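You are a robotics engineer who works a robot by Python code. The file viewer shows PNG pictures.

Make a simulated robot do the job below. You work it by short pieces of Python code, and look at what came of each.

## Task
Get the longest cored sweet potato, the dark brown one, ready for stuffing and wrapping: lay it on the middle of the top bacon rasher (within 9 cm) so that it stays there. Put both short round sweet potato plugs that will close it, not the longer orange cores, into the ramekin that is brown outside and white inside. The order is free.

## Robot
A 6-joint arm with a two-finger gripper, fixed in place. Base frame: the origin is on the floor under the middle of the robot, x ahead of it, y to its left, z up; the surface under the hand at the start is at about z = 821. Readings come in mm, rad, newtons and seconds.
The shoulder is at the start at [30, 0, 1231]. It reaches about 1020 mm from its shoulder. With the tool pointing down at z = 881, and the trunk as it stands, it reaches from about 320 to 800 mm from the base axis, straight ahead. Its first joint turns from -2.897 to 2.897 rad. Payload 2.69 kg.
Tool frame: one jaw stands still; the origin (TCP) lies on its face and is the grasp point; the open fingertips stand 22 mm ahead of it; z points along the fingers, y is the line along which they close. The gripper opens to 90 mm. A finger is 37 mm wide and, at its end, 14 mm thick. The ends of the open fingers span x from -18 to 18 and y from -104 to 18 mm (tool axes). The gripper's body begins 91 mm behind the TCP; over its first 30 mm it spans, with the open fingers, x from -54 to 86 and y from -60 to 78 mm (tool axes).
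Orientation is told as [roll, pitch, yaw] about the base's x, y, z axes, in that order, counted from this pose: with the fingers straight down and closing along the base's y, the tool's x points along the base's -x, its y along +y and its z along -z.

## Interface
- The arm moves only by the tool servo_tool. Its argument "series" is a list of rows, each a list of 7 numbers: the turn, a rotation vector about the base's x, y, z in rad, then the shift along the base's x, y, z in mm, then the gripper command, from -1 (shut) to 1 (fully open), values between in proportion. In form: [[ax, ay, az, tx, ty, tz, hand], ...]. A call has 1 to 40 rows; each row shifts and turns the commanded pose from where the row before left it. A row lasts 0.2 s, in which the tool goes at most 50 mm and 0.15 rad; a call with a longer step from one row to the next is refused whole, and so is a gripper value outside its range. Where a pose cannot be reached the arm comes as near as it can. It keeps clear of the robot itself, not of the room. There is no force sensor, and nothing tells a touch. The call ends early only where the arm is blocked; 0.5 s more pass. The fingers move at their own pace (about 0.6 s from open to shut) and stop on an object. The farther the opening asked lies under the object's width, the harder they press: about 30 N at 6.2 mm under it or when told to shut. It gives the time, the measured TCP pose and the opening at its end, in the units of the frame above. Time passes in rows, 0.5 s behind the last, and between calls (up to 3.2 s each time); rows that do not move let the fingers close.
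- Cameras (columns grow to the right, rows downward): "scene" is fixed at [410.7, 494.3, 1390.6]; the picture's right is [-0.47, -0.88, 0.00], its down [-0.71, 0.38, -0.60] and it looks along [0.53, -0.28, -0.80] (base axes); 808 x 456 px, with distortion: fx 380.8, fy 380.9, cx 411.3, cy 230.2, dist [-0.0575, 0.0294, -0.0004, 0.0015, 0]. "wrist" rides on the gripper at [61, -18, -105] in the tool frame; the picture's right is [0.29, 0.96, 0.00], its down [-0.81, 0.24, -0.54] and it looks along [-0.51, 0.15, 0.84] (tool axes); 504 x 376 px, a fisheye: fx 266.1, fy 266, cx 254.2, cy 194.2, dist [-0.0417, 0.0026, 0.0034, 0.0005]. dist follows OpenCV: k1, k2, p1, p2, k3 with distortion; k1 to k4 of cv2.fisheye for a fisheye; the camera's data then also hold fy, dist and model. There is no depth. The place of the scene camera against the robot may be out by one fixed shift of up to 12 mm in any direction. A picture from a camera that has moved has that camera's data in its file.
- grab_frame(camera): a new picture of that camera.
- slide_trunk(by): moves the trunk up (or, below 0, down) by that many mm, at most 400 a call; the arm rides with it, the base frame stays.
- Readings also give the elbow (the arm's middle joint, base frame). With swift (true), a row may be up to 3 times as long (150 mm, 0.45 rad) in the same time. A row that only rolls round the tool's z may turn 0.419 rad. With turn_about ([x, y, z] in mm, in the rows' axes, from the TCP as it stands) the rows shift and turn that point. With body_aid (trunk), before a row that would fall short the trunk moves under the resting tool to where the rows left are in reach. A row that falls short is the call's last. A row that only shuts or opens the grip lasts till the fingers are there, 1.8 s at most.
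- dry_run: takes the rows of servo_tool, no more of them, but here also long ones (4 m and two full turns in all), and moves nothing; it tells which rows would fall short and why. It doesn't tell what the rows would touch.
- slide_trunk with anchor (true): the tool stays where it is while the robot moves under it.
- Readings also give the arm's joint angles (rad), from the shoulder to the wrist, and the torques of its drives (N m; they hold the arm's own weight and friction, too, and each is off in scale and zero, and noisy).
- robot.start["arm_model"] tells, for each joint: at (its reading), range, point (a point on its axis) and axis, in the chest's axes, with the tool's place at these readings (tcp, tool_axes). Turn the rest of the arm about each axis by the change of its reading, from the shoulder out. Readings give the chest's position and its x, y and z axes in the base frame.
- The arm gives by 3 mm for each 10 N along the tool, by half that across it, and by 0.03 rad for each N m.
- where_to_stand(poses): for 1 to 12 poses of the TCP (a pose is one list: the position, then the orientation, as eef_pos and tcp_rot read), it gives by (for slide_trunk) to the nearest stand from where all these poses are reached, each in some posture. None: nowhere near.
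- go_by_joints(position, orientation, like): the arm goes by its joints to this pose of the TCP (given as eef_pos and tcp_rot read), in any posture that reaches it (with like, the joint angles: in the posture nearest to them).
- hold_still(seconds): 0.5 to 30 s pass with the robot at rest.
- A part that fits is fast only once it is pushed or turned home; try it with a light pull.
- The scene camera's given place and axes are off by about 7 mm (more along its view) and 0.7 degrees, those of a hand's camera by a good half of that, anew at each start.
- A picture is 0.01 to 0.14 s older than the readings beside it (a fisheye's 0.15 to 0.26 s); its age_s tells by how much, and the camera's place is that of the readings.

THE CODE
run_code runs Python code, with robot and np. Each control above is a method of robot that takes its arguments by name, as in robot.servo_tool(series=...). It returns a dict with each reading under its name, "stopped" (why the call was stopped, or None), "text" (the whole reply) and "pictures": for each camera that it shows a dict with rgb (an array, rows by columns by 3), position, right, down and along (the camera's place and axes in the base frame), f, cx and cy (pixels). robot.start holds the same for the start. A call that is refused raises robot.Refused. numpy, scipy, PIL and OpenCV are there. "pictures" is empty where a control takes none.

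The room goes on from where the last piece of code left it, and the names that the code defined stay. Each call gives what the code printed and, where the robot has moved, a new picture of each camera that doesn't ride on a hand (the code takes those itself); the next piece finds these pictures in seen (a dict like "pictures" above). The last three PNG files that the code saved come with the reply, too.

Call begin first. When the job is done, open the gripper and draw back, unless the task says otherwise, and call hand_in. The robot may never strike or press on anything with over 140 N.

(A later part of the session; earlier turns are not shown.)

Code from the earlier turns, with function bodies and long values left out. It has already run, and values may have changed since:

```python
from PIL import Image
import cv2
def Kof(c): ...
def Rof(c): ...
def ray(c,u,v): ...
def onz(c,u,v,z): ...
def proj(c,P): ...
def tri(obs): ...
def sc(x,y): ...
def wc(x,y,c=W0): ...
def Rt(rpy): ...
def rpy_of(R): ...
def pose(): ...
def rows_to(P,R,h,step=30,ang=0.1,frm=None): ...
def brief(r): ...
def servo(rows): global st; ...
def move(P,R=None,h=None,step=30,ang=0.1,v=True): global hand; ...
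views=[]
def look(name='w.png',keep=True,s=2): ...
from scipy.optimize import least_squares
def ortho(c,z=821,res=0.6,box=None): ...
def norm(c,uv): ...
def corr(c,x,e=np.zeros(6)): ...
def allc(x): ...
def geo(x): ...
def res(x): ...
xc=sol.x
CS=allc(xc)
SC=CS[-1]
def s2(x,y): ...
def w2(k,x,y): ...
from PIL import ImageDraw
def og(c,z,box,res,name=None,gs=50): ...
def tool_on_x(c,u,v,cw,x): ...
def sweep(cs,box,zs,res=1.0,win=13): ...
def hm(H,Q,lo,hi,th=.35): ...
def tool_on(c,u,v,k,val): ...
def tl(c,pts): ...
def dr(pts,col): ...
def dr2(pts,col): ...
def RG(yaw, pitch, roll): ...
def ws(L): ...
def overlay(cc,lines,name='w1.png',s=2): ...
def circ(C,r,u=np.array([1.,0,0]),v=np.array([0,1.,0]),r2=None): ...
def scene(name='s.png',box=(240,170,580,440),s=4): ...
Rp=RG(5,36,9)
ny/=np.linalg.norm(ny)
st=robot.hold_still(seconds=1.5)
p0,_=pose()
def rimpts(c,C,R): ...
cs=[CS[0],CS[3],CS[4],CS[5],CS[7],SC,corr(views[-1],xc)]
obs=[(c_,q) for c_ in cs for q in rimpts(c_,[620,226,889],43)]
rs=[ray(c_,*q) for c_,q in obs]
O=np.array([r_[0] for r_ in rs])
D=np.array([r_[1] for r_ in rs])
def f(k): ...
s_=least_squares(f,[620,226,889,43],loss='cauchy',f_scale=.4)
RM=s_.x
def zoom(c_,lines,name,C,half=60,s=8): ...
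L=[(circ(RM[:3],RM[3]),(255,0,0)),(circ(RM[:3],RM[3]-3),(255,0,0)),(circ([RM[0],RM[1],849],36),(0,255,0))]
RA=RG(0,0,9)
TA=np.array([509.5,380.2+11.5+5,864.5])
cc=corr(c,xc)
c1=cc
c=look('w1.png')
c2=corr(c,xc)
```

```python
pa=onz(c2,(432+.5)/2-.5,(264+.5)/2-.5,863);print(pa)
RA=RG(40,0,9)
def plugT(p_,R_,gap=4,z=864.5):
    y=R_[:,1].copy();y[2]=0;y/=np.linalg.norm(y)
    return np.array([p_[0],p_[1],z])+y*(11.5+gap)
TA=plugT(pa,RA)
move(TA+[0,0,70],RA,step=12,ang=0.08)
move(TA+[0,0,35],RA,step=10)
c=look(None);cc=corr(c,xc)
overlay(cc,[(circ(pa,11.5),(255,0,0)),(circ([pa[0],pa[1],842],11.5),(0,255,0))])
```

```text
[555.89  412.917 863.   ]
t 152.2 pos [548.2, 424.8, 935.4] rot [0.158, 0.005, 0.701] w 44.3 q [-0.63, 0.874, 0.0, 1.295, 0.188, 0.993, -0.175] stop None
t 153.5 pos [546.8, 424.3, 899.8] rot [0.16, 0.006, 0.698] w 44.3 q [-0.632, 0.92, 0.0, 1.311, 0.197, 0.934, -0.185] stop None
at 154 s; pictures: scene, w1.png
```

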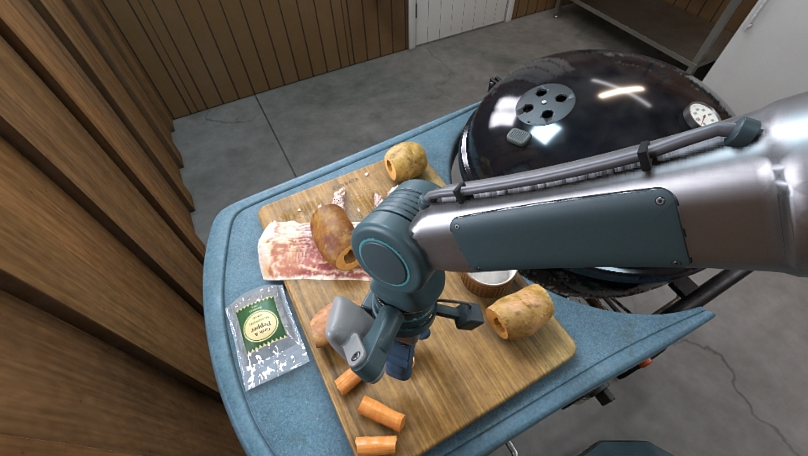

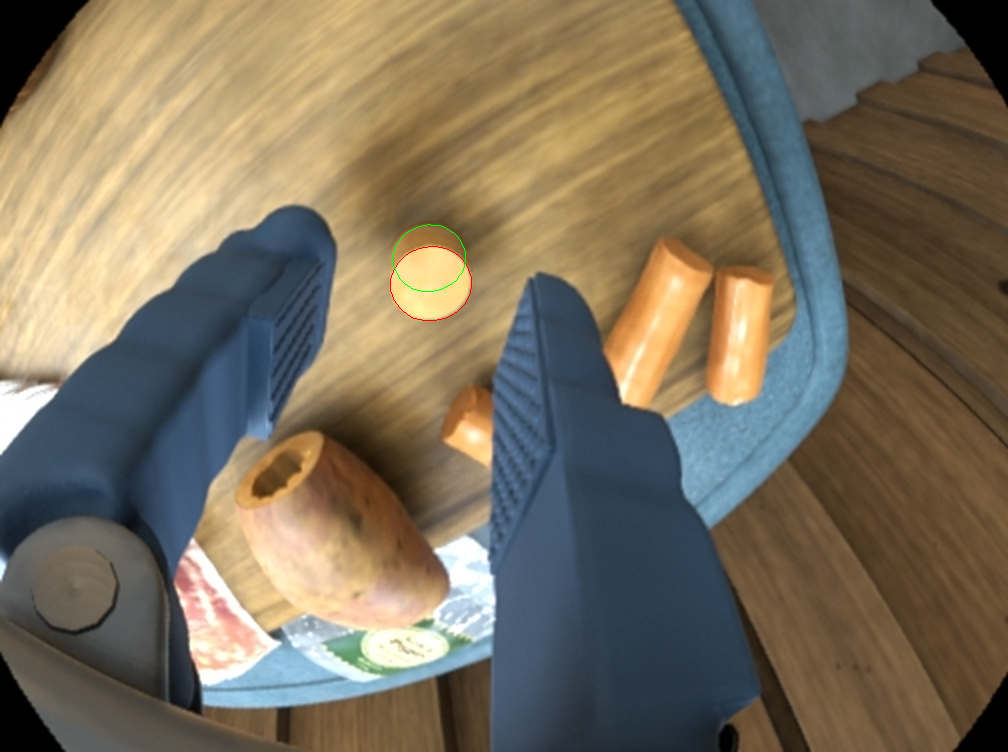

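```python
move(TA+[0,0,10],RA,step=6);print(st['joint torques'])
move(TA+[0,0,1],RA,step=3);print(st['joint torques'])
c=look(None,keep=False);cc=corr(c,xc)
overlay(cc,[(circ(pa,11.5),(255,0,0)),(circ([pa[0],pa[1],842],11.5),(0,255,0))])
```

```text
t 159.2 pos [544.8, 425.6, 872.3] rot [0.157, -0.005, 0.691] w 44.3 q [-0.635, 0.951, 0.0, 1.326, 0.202, 0.874, -0.187] stop None
[1.97, -30.6, 0.38, -5.29, 0.26, -0.29, -0.05]
t 160.4 pos [546.0, 423.9, 867.1] rot [0.154, -0.003, 0.699] w 44.3 q [-0.632, 0.963, 0.0, 1.323, 0.202, 0.871, -0.199] stop None
[1.91, -30.84, 0.6, -6.61, 0.13, -0.36, 0.07]
at 161 s; pictures: scene, w1.png
```

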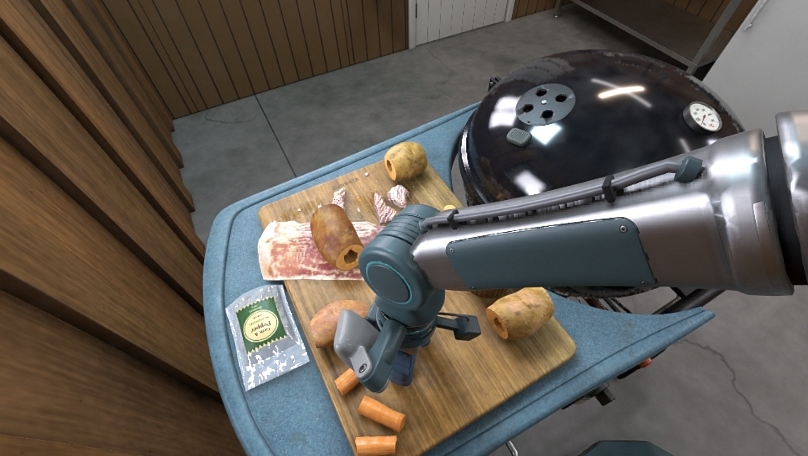

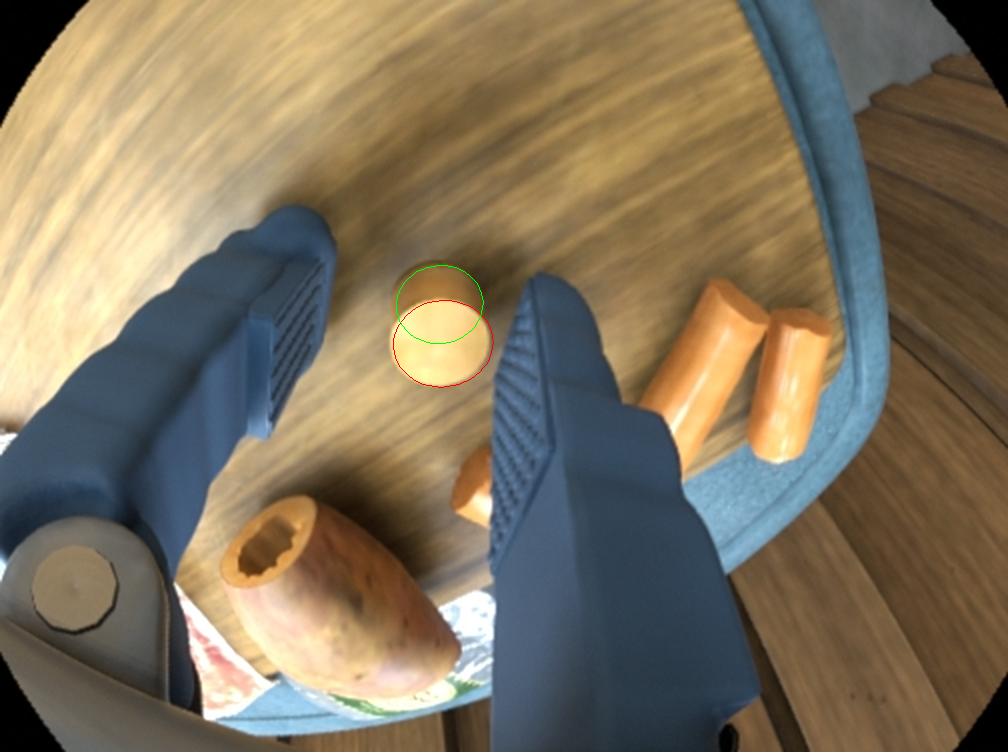

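```python
yv=RA[:,1].copy();yv[2]=0;yv/=np.linalg.norm(yv)
r=servo([[0,0,0,float(-yv[0]*1.2),float(-yv[1]*1.2),-1.2,h] for h in (-0.1,-0.2)]);brief(r);print(r['joint torques'])
r=servo([[0,0,0,0,0,0,h] for h in (-0.3,-0.38,-0.45,-0.52,-0.58,-0.64,-0.64)]);hand=-0.64;brief(r);print(r['joint torques'])
c=look('w1.png',keep=False)
p0,_=pose();move(p0+[0,0,25],RA,step=6)
c=look('w2.png',keep=False)
```

```text
t 165.0 pos [549.0, 422.1, 865.0] rot [0.155, -0.001, 0.698] w 35.8 q [-0.628, 0.97, 0.0, 1.318, 0.202, 0.871, -0.202] stop None
[2.84, -30.54, 1.18, -5.93, 0.06, -0.06, 0.04]
t 167.2 pos [549.4, 423.2, 865.2] rot [0.155, 0.0, 0.699] w 21.5 q [-0.63, 0.97, 0.0, 1.311, 0.199, 0.878, -0.197] stop None
[2.07, -28.23, 0.65, -5.72, 0.13, -0.38, -0.11]
t 169.6 pos [548.4, 423.0, 889.2] rot [0.155, -0.002, 0.699] w 21.5 q [-0.63, 0.932, 0.0, 1.314, 0.195, 0.911, -0.188] stop None
at 170 s; pictures: scene, w1.png, w2.png
```

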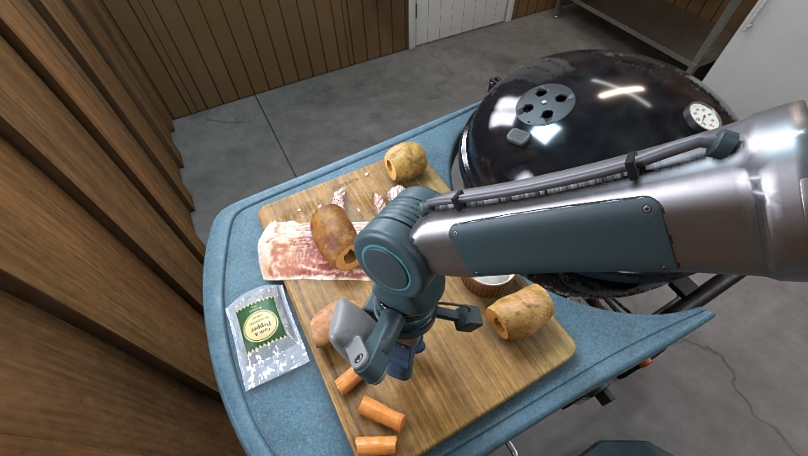

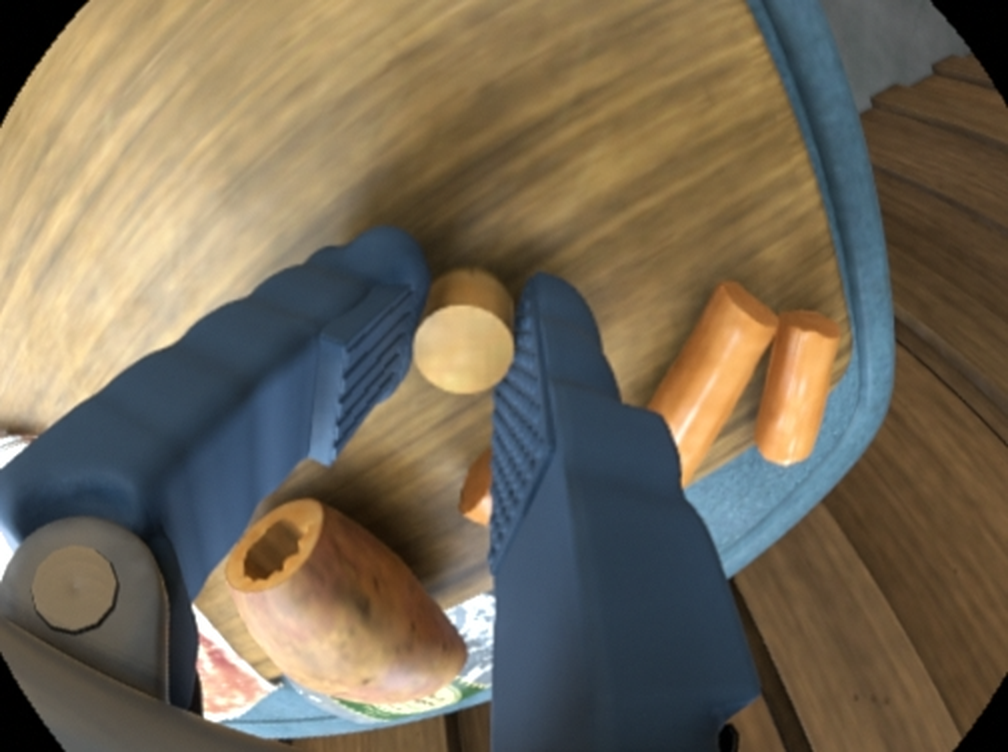

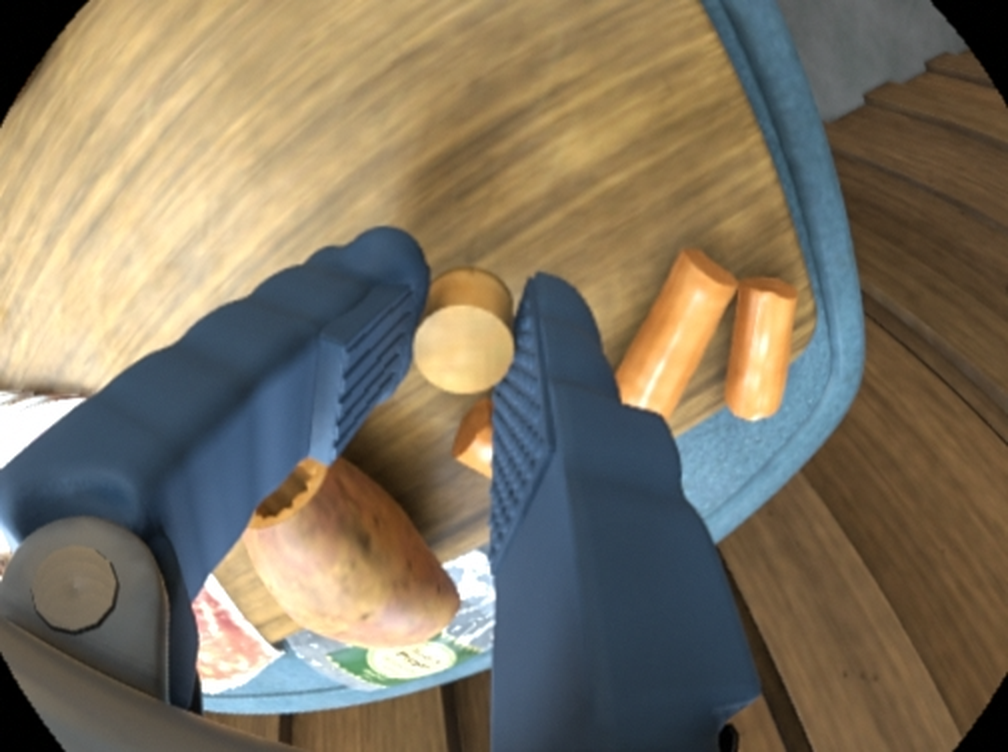

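```python
p0,_=pose();move([p0[0],p0[1],965],RA,step=15)
RD=RG(60,0,-15)
def dropT(R_,off,z):
    y=R_[:,1].copy();y[2]=0;y/=np.linalg.norm(y)
    T=np.array([RM[0],RM[1],0])-y*off-R_@np.array([0,-11.5,12]);T[2]=z;return T
TD=dropT(RD,12,896);print(TD)
print(robot.dry_run(series=rows_to(TD+[0,0,65],RD,hand,1000,3))['text'])
move(TD+[0,0,65],RD,step=18,ang=0.06)
move(TD+[0,0,25],RD,step=8)
c=look(None,keep=False);cc=corr(c,xc)
overlay(cc,[(circ(RM[:3],RM[3]),(255,0,0))]);_=scene()
```

```text
t 175.0 pos [548.1, 422.1, 965.6] rot [0.164, 0.004, 0.699] w 21.5 q [-0.627, 0.833, 0.0, 1.288, 0.187, 1.038, -0.168] stop None
[617.856 226.671 896.   ]
every row is in reach
t 178.2 pos [619.1, 226.5, 961.6] rot [-0.27, 0.0, 1.051] w 21.5 q [-0.452, 0.674, 0.0, 1.628, -0.342, 0.714, -0.353] stop None
t 179.9 pos [616.2, 225.9, 918.9] rot [-0.26, -0.004, 1.05] w 21.5 q [-0.447, 0.731, 0.0, 1.651, -0.358, 0.634, -0.325] stop None
at 181 s; pictures: scene, w1.png, s.png
```

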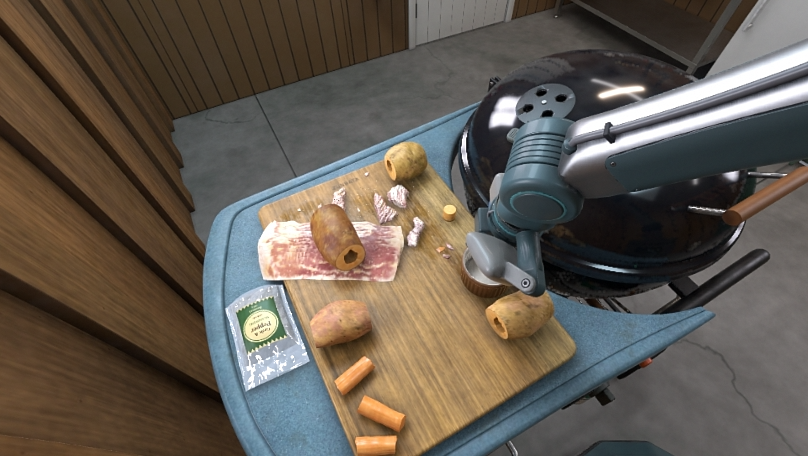

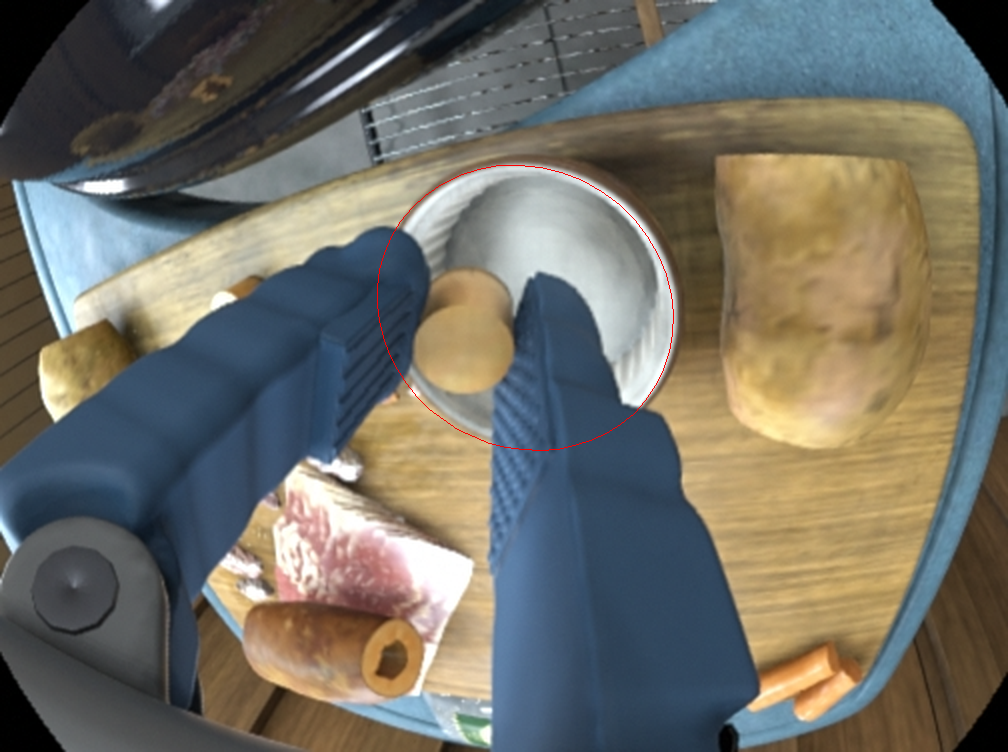

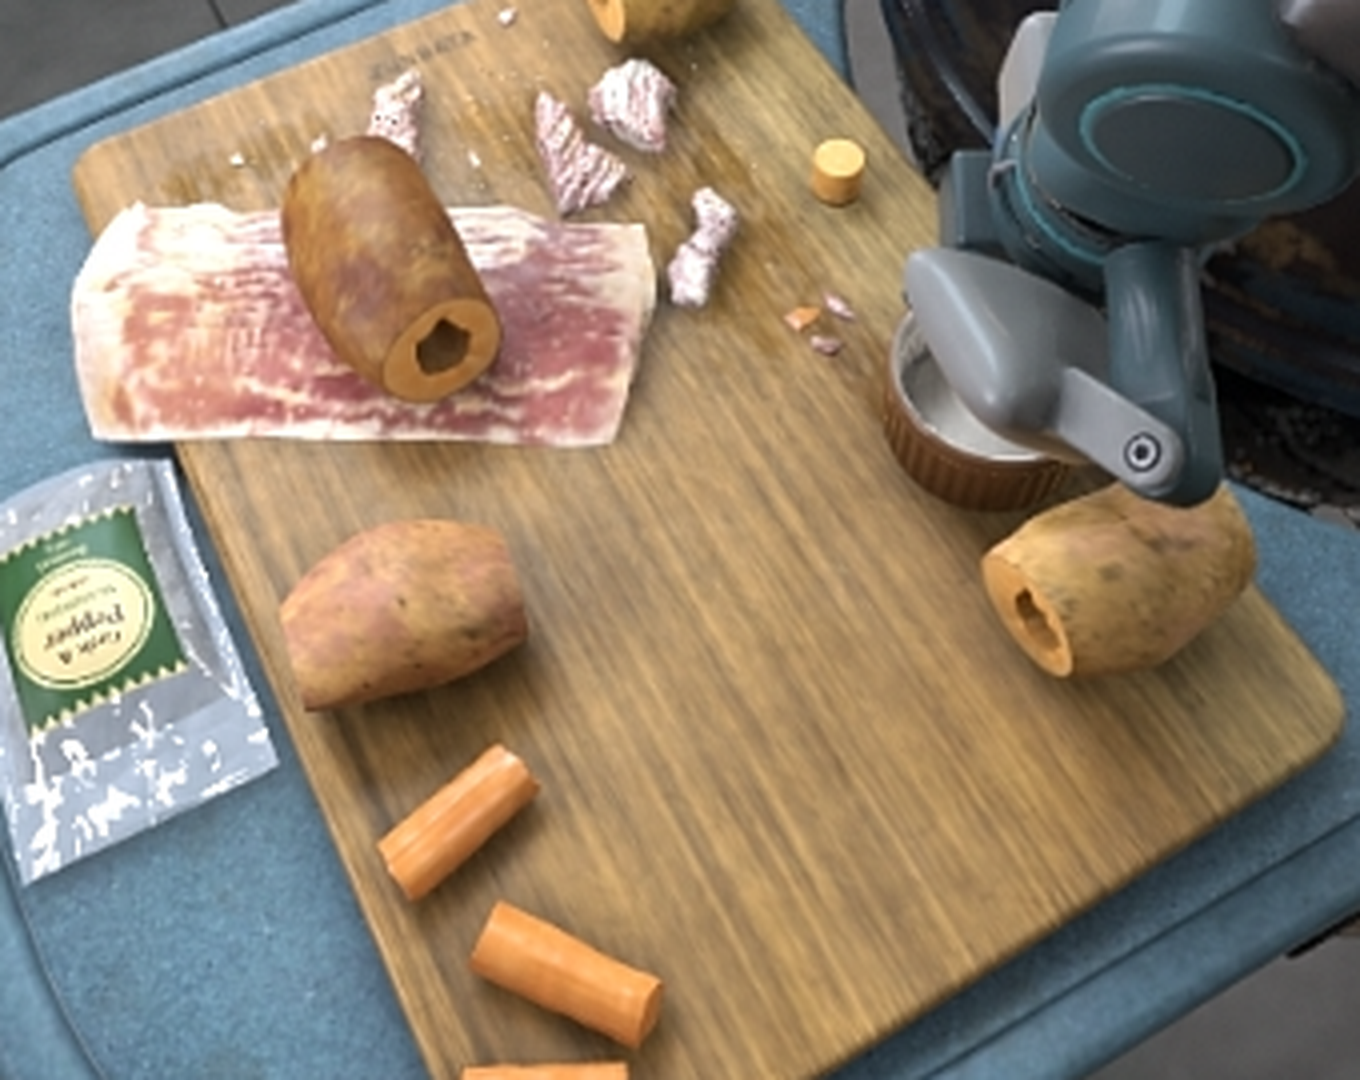

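```python
move(TD+[0,0,8],RD,step=5);print(st['joint torques'])
move(TD,RD,step=3);print(st['joint torques'])
c=look('w1.png',keep=False)
r=servo([[0,0,0,0,0,0,h] for h in (-0.52,-0.44,-0.36,-0.36,-0.36)]);hand=-0.36;brief(r)
c=look('w2.png',keep=False)
p0,_=pose();move(p0+[0,0,65],RD,step=10)
c=look('w3.png',keep=False)
```

```text
t 185.8 pos [618.0, 227.7, 905.3] rot [-0.257, 0.008, 1.04] w 21.5 q [-0.45, 0.764, 0.0, 1.63, -0.372, 0.637, -0.302] stop None
[2.51, -27.3, 0.34, -5.26, -0.27, -0.51, 0.16]
t 187.1 pos [618.4, 226.4, 895.8] rot [-0.266, -0.003, 1.049] w 21.5 q [-0.449, 0.775, 0.0, 1.648, -0.391, 0.597, -0.288] stop None
[1.37, -26.39, 0.41, -5.28, -0.39, -0.54, 0.18]
t 189.4 pos [618.2, 225.9, 896.0] rot [-0.264, 0.0, 1.047] w 28.9 q [-0.449, 0.775, 0.0, 1.648, -0.391, 0.6, -0.29] stop None
t 192.2 pos [619.2, 225.8, 960.5] rot [-0.264, -0.002, 1.047] w 28.9 q [-0.449, 0.674, 0.0, 1.628, -0.335, 0.712, -0.36] stop None
at 193 s; pictures: scene, w1.png, w2.png, w3.png
```

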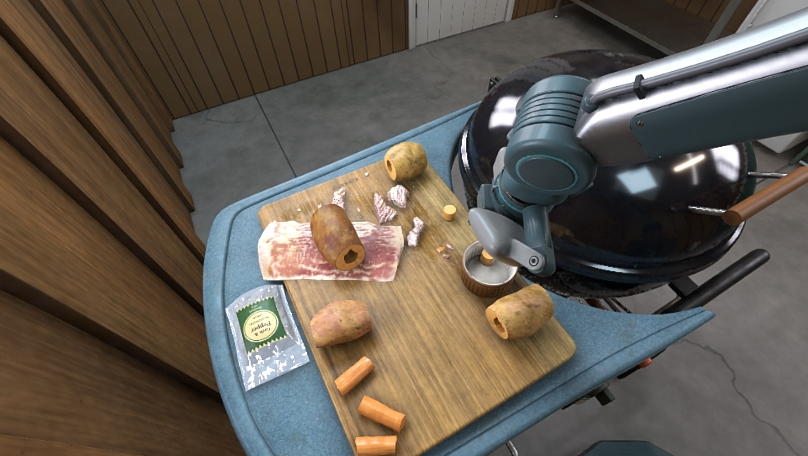

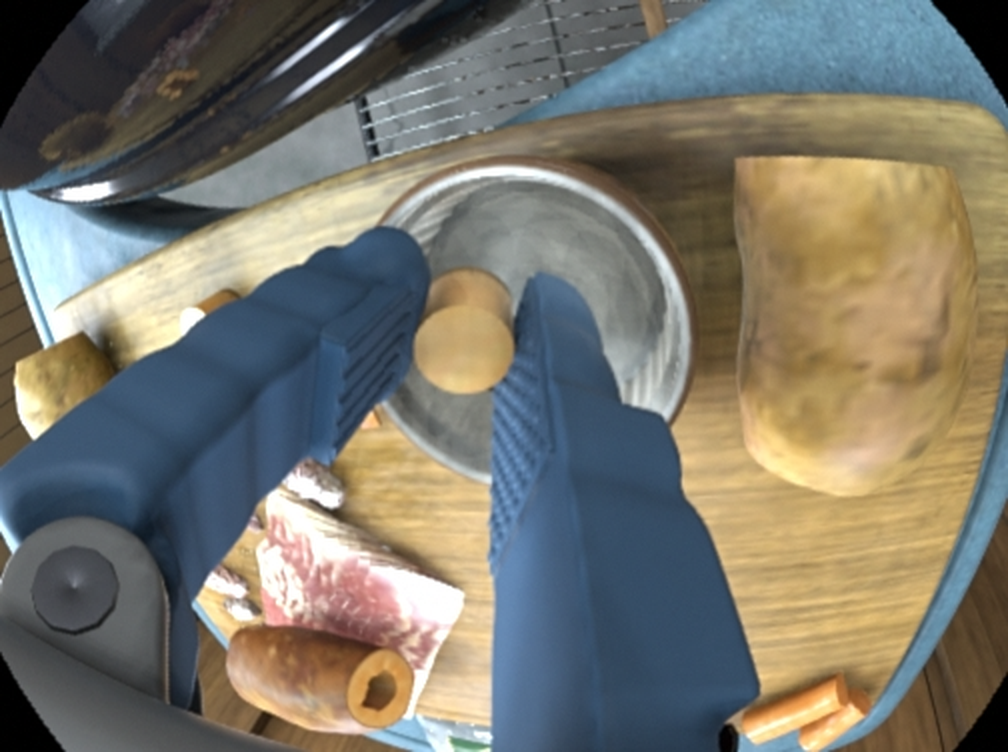

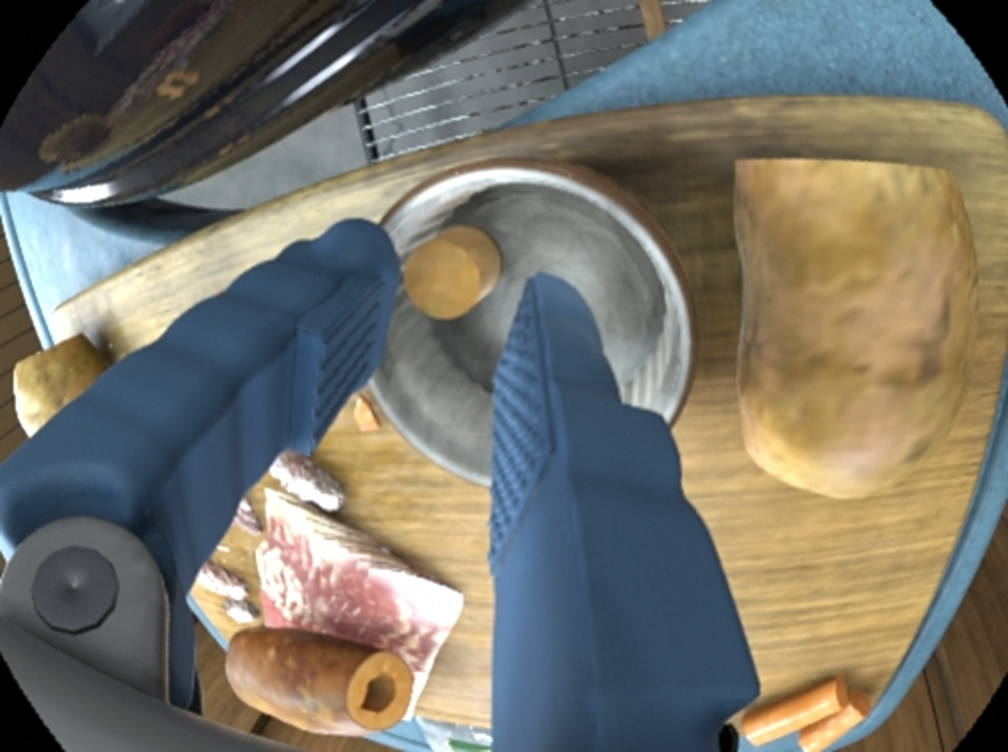

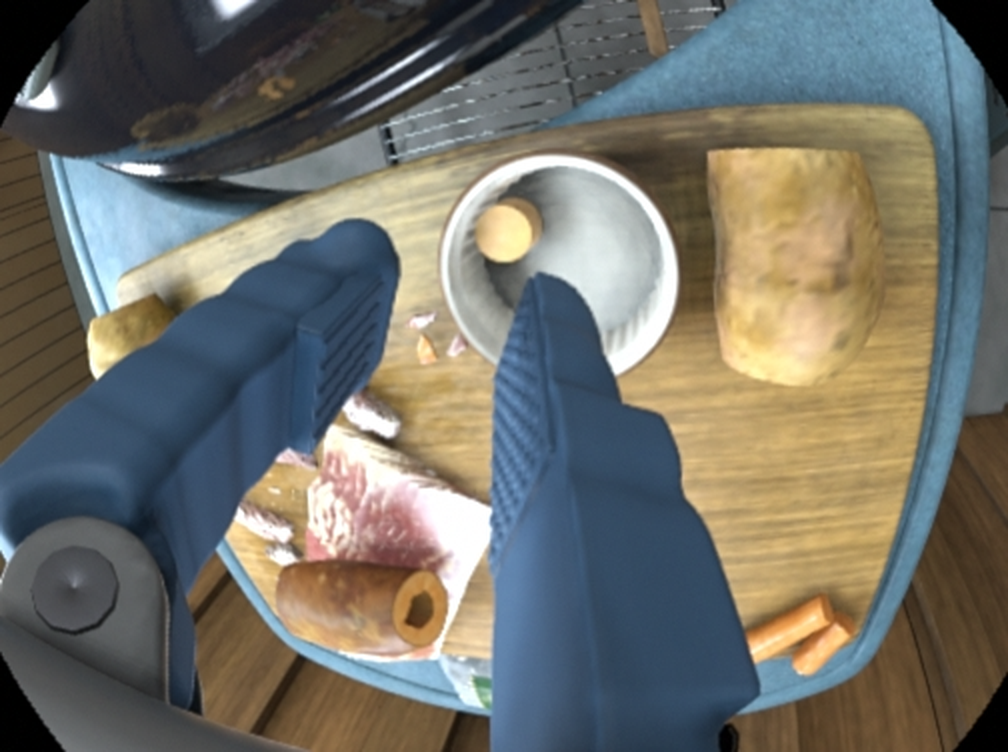

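```python
move([620,280,1010],RG(0,0,0),h=0.0,step=20,ang=0.1)
RB=RG(-75,0,9);pb=np.array([758,213,863.]);TB=plugT(pb,RB)
print(robot.dry_run(series=rows_to(TB+[-40,40,120],RB,hand,1000,3)+rows_to(TB+[0,0,70],RB,hand,1000,3,(TB+[-40,40,120],RB))+rows_to(TB,RB,hand,1000,3,(TB+[0,0,70],RB)))['text'])
move(TB+[-40,40,120],RB,step=20,ang=0.1)
move(TB+[0,0,75],RB,step=12)
c=look(None);cc=corr(c,xc)
overlay(cc,[(circ(pb,11.5),(255,0,0)),(circ([pb[0],pb[1],842],11.5),(0,255,0))])
```

```text
t 198.6 pos [620.4, 278.6, 1009.7] rot [0.006, -0.006, -0.002] w 44.9 q [-0.442, 0.728, 0.0, 1.349, 0.002, 1.054, 0.443] stop None
every row is in reach
t 202.2 pos [731.2, 258.9, 986.1] rot [0.154, -0.002, -1.307] w 44.9 q [-0.358, 0.923, 0.0, 1.052, -0.017, 1.009, 1.674] stop None
t 204.2 pos [774.6, 218.0, 937.6] rot [0.152, 0.0, -1.307] w 44.9 q [-0.284, 1.059, 0.0, 0.908, -0.003, 1.019, 1.593] stop None
at 205 s; pictures: scene, w1.png
```

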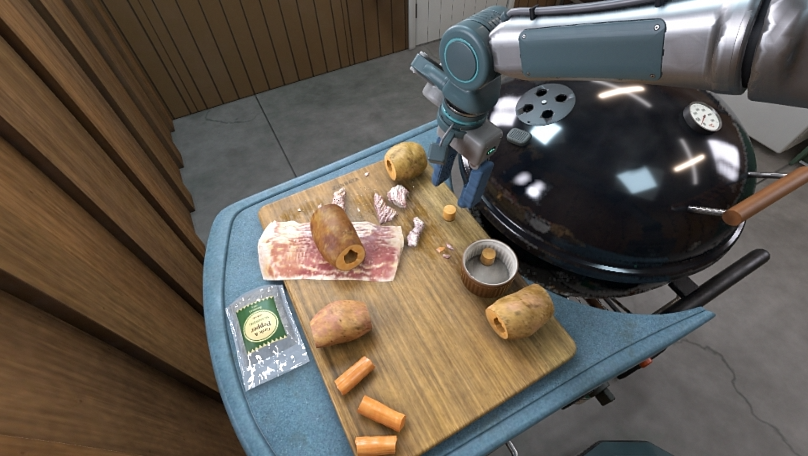

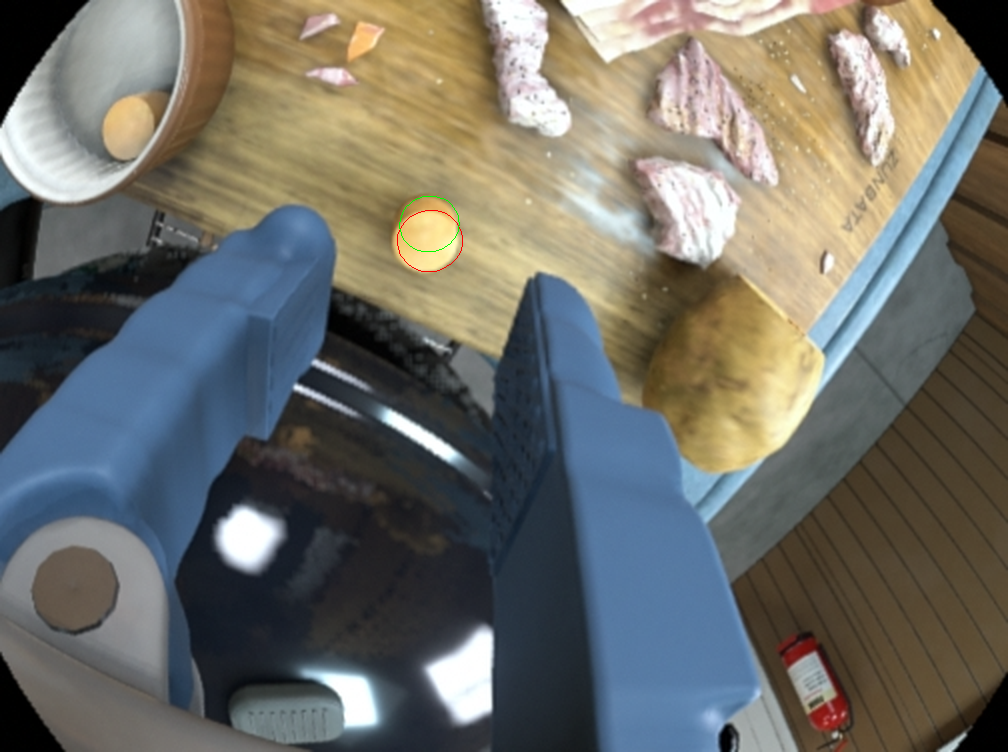

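```python
pb=onz(cc,(427+.5)/2-.5,(241+.5)/2-.5,863);print(pb);TB=plugT(pb,RB)
move(TB+[0,0,30],RB,step=10);print(st['joint torques'])
c=look(None,keep=False);cc=corr(c,xc)
overlay(cc,[(circ(pb,11.5),(255,0,0)),(circ([pb[0],pb[1],842],11.5),(0,255,0))],'w1.png')
_=scene(box=(360,40,600,300))
```

```text
[757.207 212.562 863.   ]
t 209.4 pos [770.7, 216.1, 896.0] rot [0.157, 0.006, -1.307] w 44.9 q [-0.283, 1.098, 0.0, 0.949, 0.003, 0.934, 1.588] stop None
[1.68, -33.45, 0.15, -8.08, -0.01, -0.53, 0.01]
at 211 s; pictures: scene, w1.png, s.png
```

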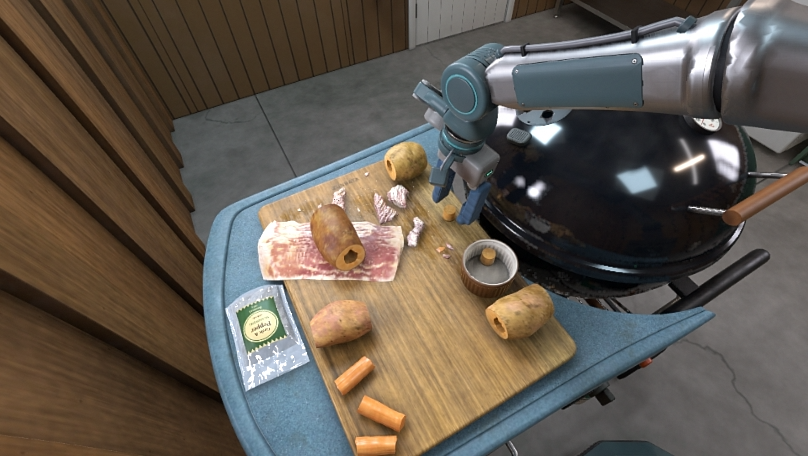

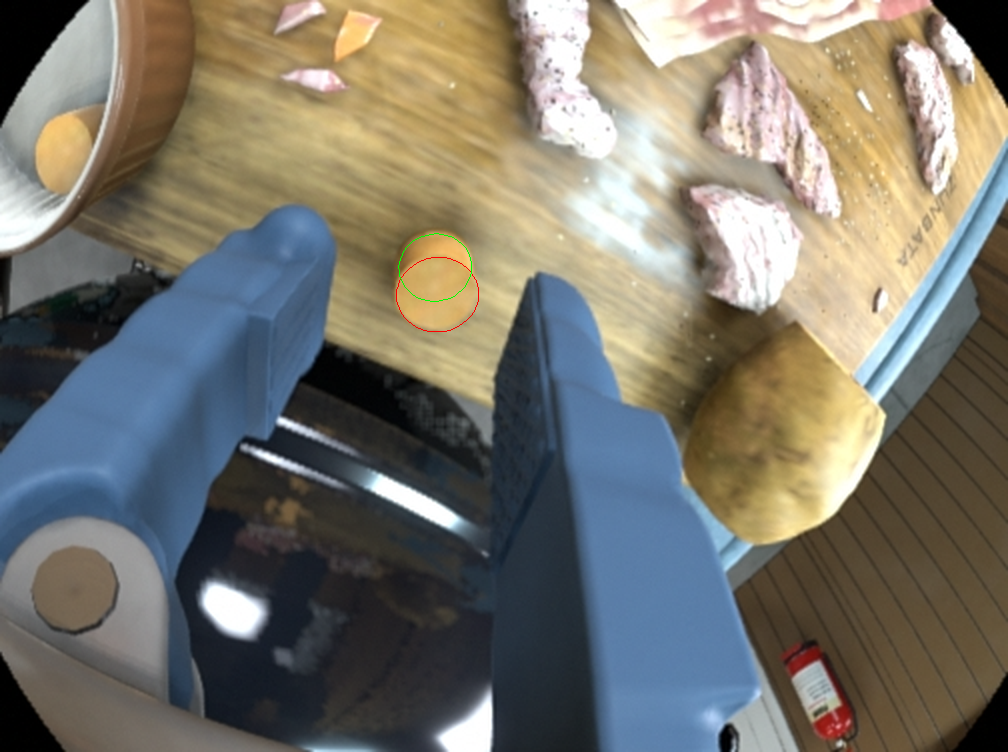

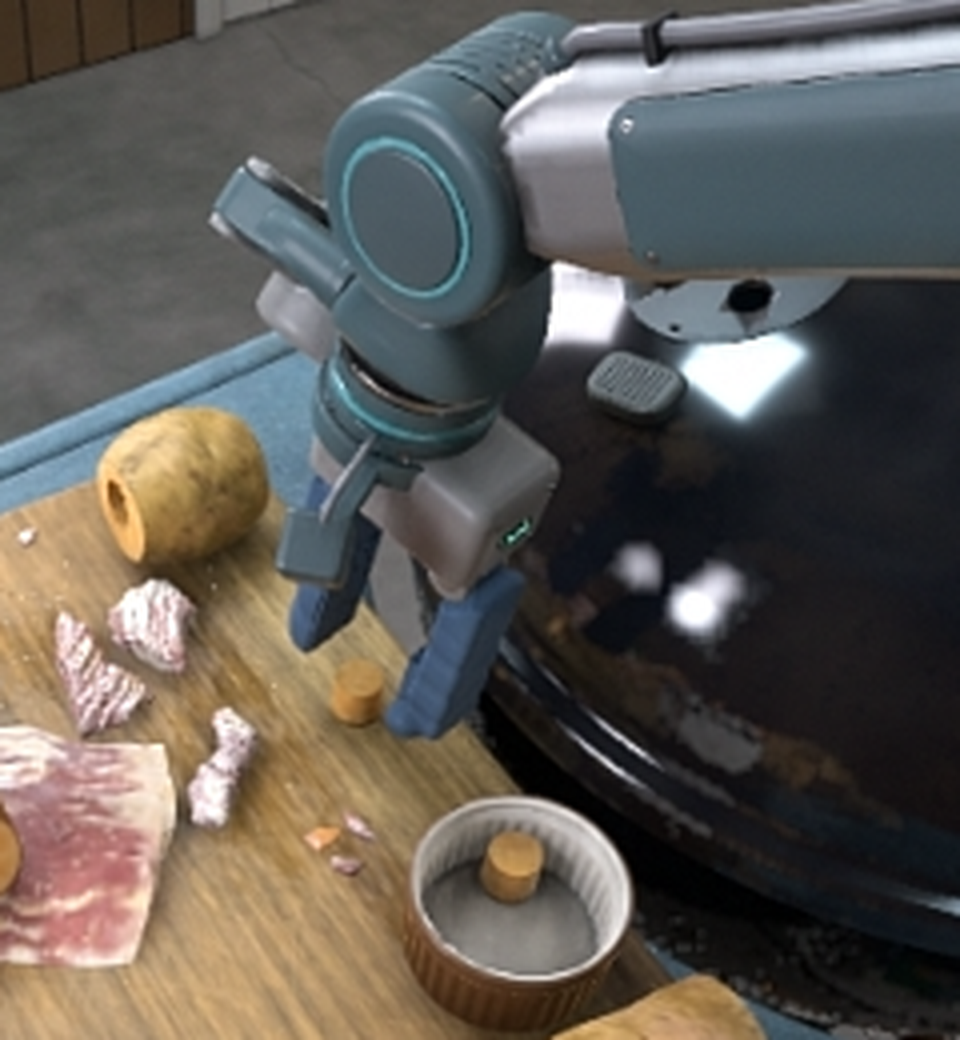

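```python
move(TB+[0,0,9],RB,step=6);print(st['joint torques'])
move(TB+[0,0,1.5],RB,step=3);print(st['joint torques'])
c=look(None,keep=False);cc=corr(c,xc)
overlay(cc,[(circ(pb,11.5),(255,0,0)),(circ([pb[0],pb[1],842],11.5),(0,255,0))],'w1.png')
```

```text
t 215.2 pos [772.1, 215.6, 871.0] rot [0.161, -0.002, -1.317] w 44.9 q [-0.284, 1.129, 0.0, 0.949, -0.009, 0.897, 1.604] stop None
[1.55, -33.52, 1.19, -7.76, -0.11, -0.62, 0.03]
t 216.2 pos [773.4, 215.7, 867.6] rot [0.162, -0.001, -1.307] w 44.9 q [-0.286, 1.141, 0.0, 0.939, -0.007, 0.897, 1.597] stop None
[1.41, -34.32, 0.3, -6.72, -0.02, -0.52, 0.19]
at 217 s; pictures: scene, w1.png
```

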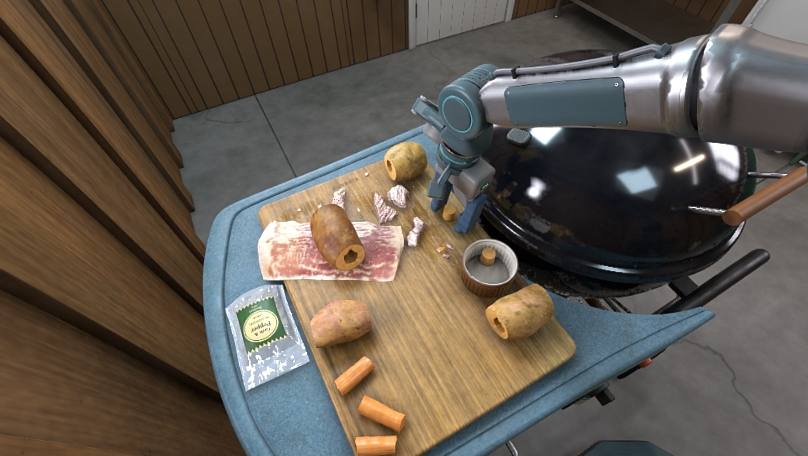

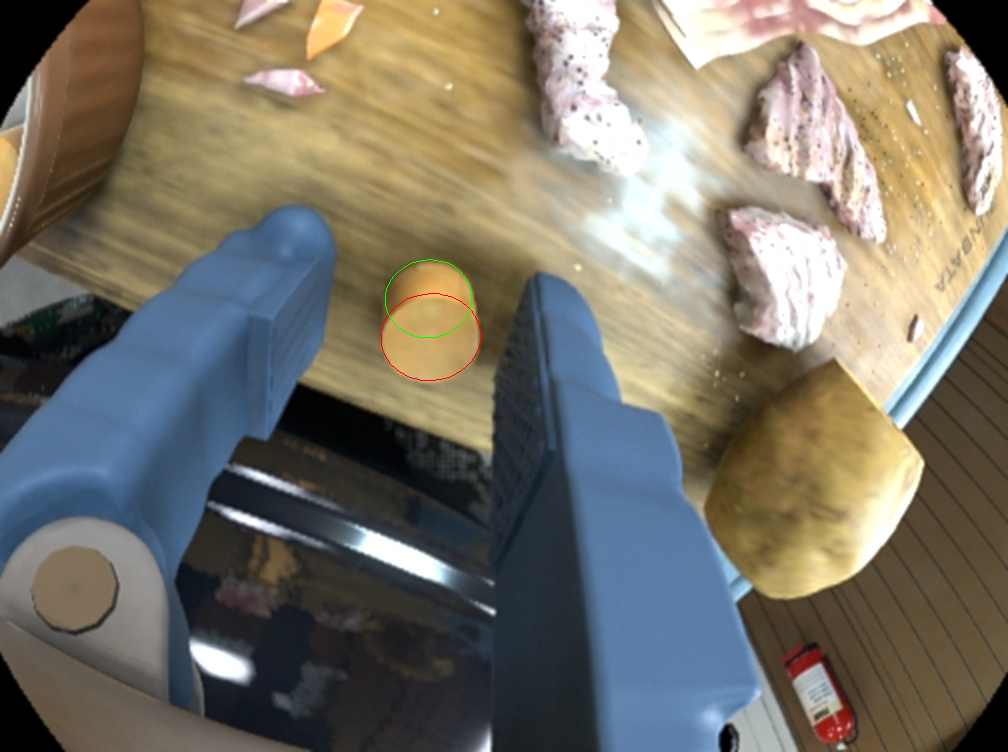

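```python
yv=RB[:,1].copy();yv[2]=0;yv/=np.linalg.norm(yv)
r=servo([[0,0,0,float(-yv[0]*2.2),float(-yv[1]*2.2),-1.0,h] for h in (-0.1,-0.2)]);brief(r);print(r['joint torques'])
r=servo([[0,0,0,0,0,0,h] for h in (-0.3,-0.38,-0.45,-0.52,-0.58,-0.64,-0.64)]);hand=-0.64;brief(r);print(r['joint torques'])
c=look('w1.png',keep=False)
p0,_=pose();move(p0+[0,0,25],RB,step=6)
c=look('w2.png',keep=False)
```

```text
t 220.9 pos [768.8, 214.8, 865.7] rot [0.16, -0.003, -1.307] w 35.5 q [-0.286, 1.129, 0.0, 0.969, -0.009, 0.88, 1.597] stop None
[0.39, -33.92, 0.75, -7.14, 0.01, -0.55, -0.02]
t 223.6 pos [769.2, 214.5, 865.2] rot [0.154, -0.003, -1.306] w 21.7 q [-0.286, 1.133, 0.0, 0.96, -0.005, 0.89, 1.595] stop None
[-0.07, -32.37, 0.53, -5.78, 0.02, -0.5, 0.12]
t 226.0 pos [768.3, 215.2, 891.3] rot [0.162, 0.005, -1.308] w 21.7 q [-0.283, 1.094, 0.0, 0.97, 0.002, 0.911, 1.59] stop None
at 226 s; pictures: scene, w1.png, w2.png
```

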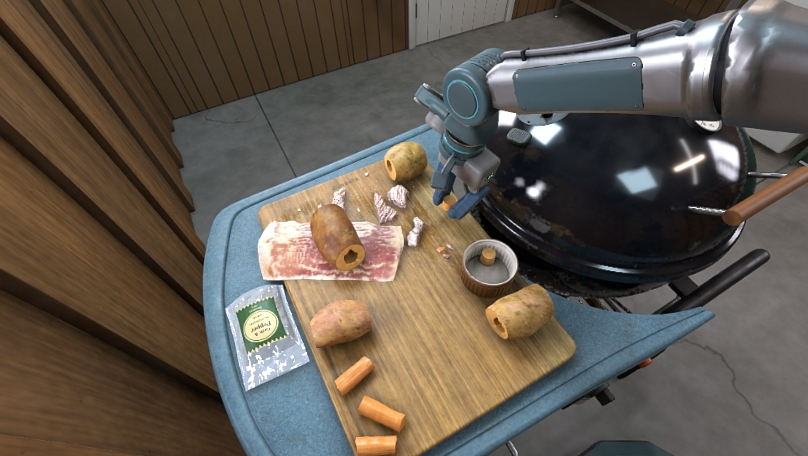

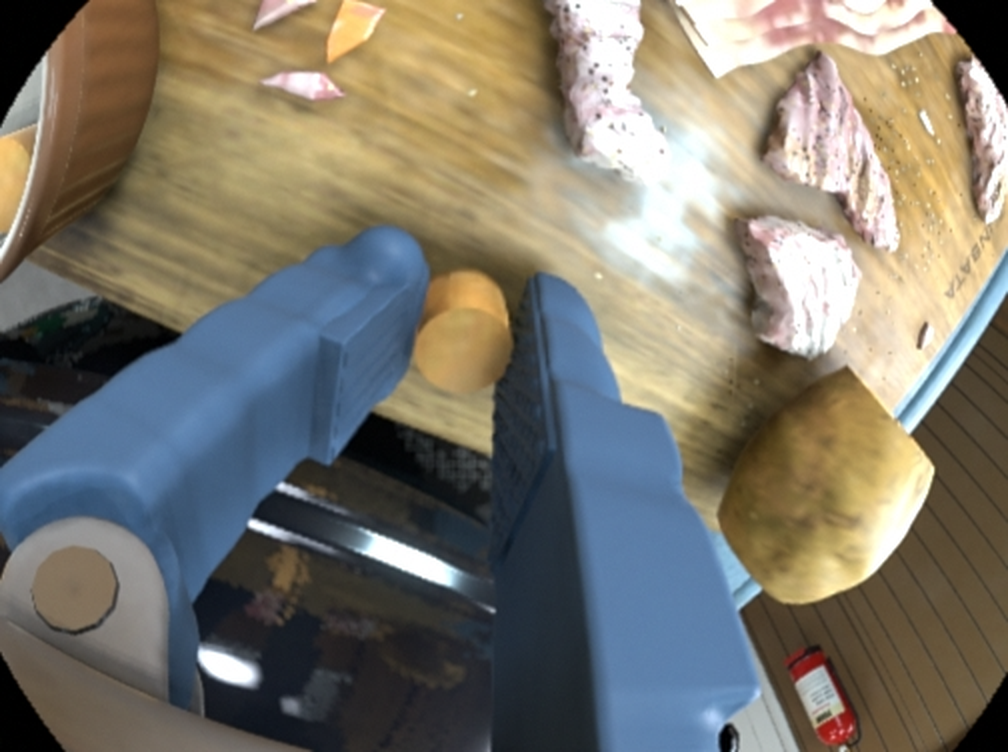

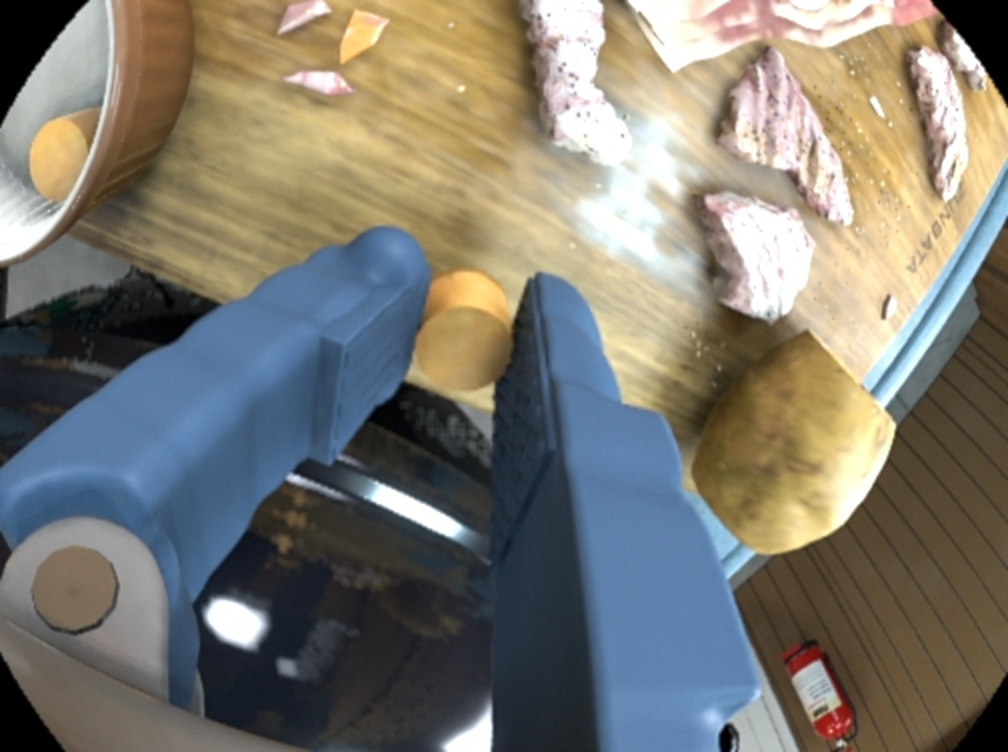

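```python
p0,_=pose();move([p0[0]-5,p0[1]+5,965],RB,step=15)
RD2=RG(-85,0,-15);TD2=dropT(RD2,9,896);TD2[1]+=3;print(TD2)
print(robot.dry_run(series=rows_to(TD2+[0,0,65],RD2,hand,1000,3)+rows_to(TD2,RD2,hand,1000,3,(TD2+[0,0,65],RD2)))['text'])
move(TD2+[0,0,65],RD2,step=12,ang=0.05)
move(TD2+[0,0,22],RD2,step=8)
c=look(None,keep=False);cc=corr(c,xc)
overlay(cc,[(circ(RM[:3],RM[3]),(255,0,0))]);_=scene()
```

```text
t 231.2 pos [763.9, 221.7, 964.4] rot [0.153, -0.003, -1.306] w 21.7 q [-0.295, 1.004, 0.0, 0.951, -0.009, 1.028, 1.606] stop None
[624.967 229.018 896.   ]
every row is in reach
t 234.3 pos [624.8, 227.6, 959.8] rot [-0.26, -0.002, -1.483] w 21.7 q [-0.342, 0.908, 0.0, 1.168, 0.066, 1.314, 1.803] stop None
t 236.0 pos [623.7, 229.7, 918.5] rot [-0.26, -0.002, -1.483] w 21.7 q [-0.346, 0.96, 0.0, 1.183, 0.068, 1.246, 1.799] stop None
at 237 s; pictures: scene, w1.png, s.png
```

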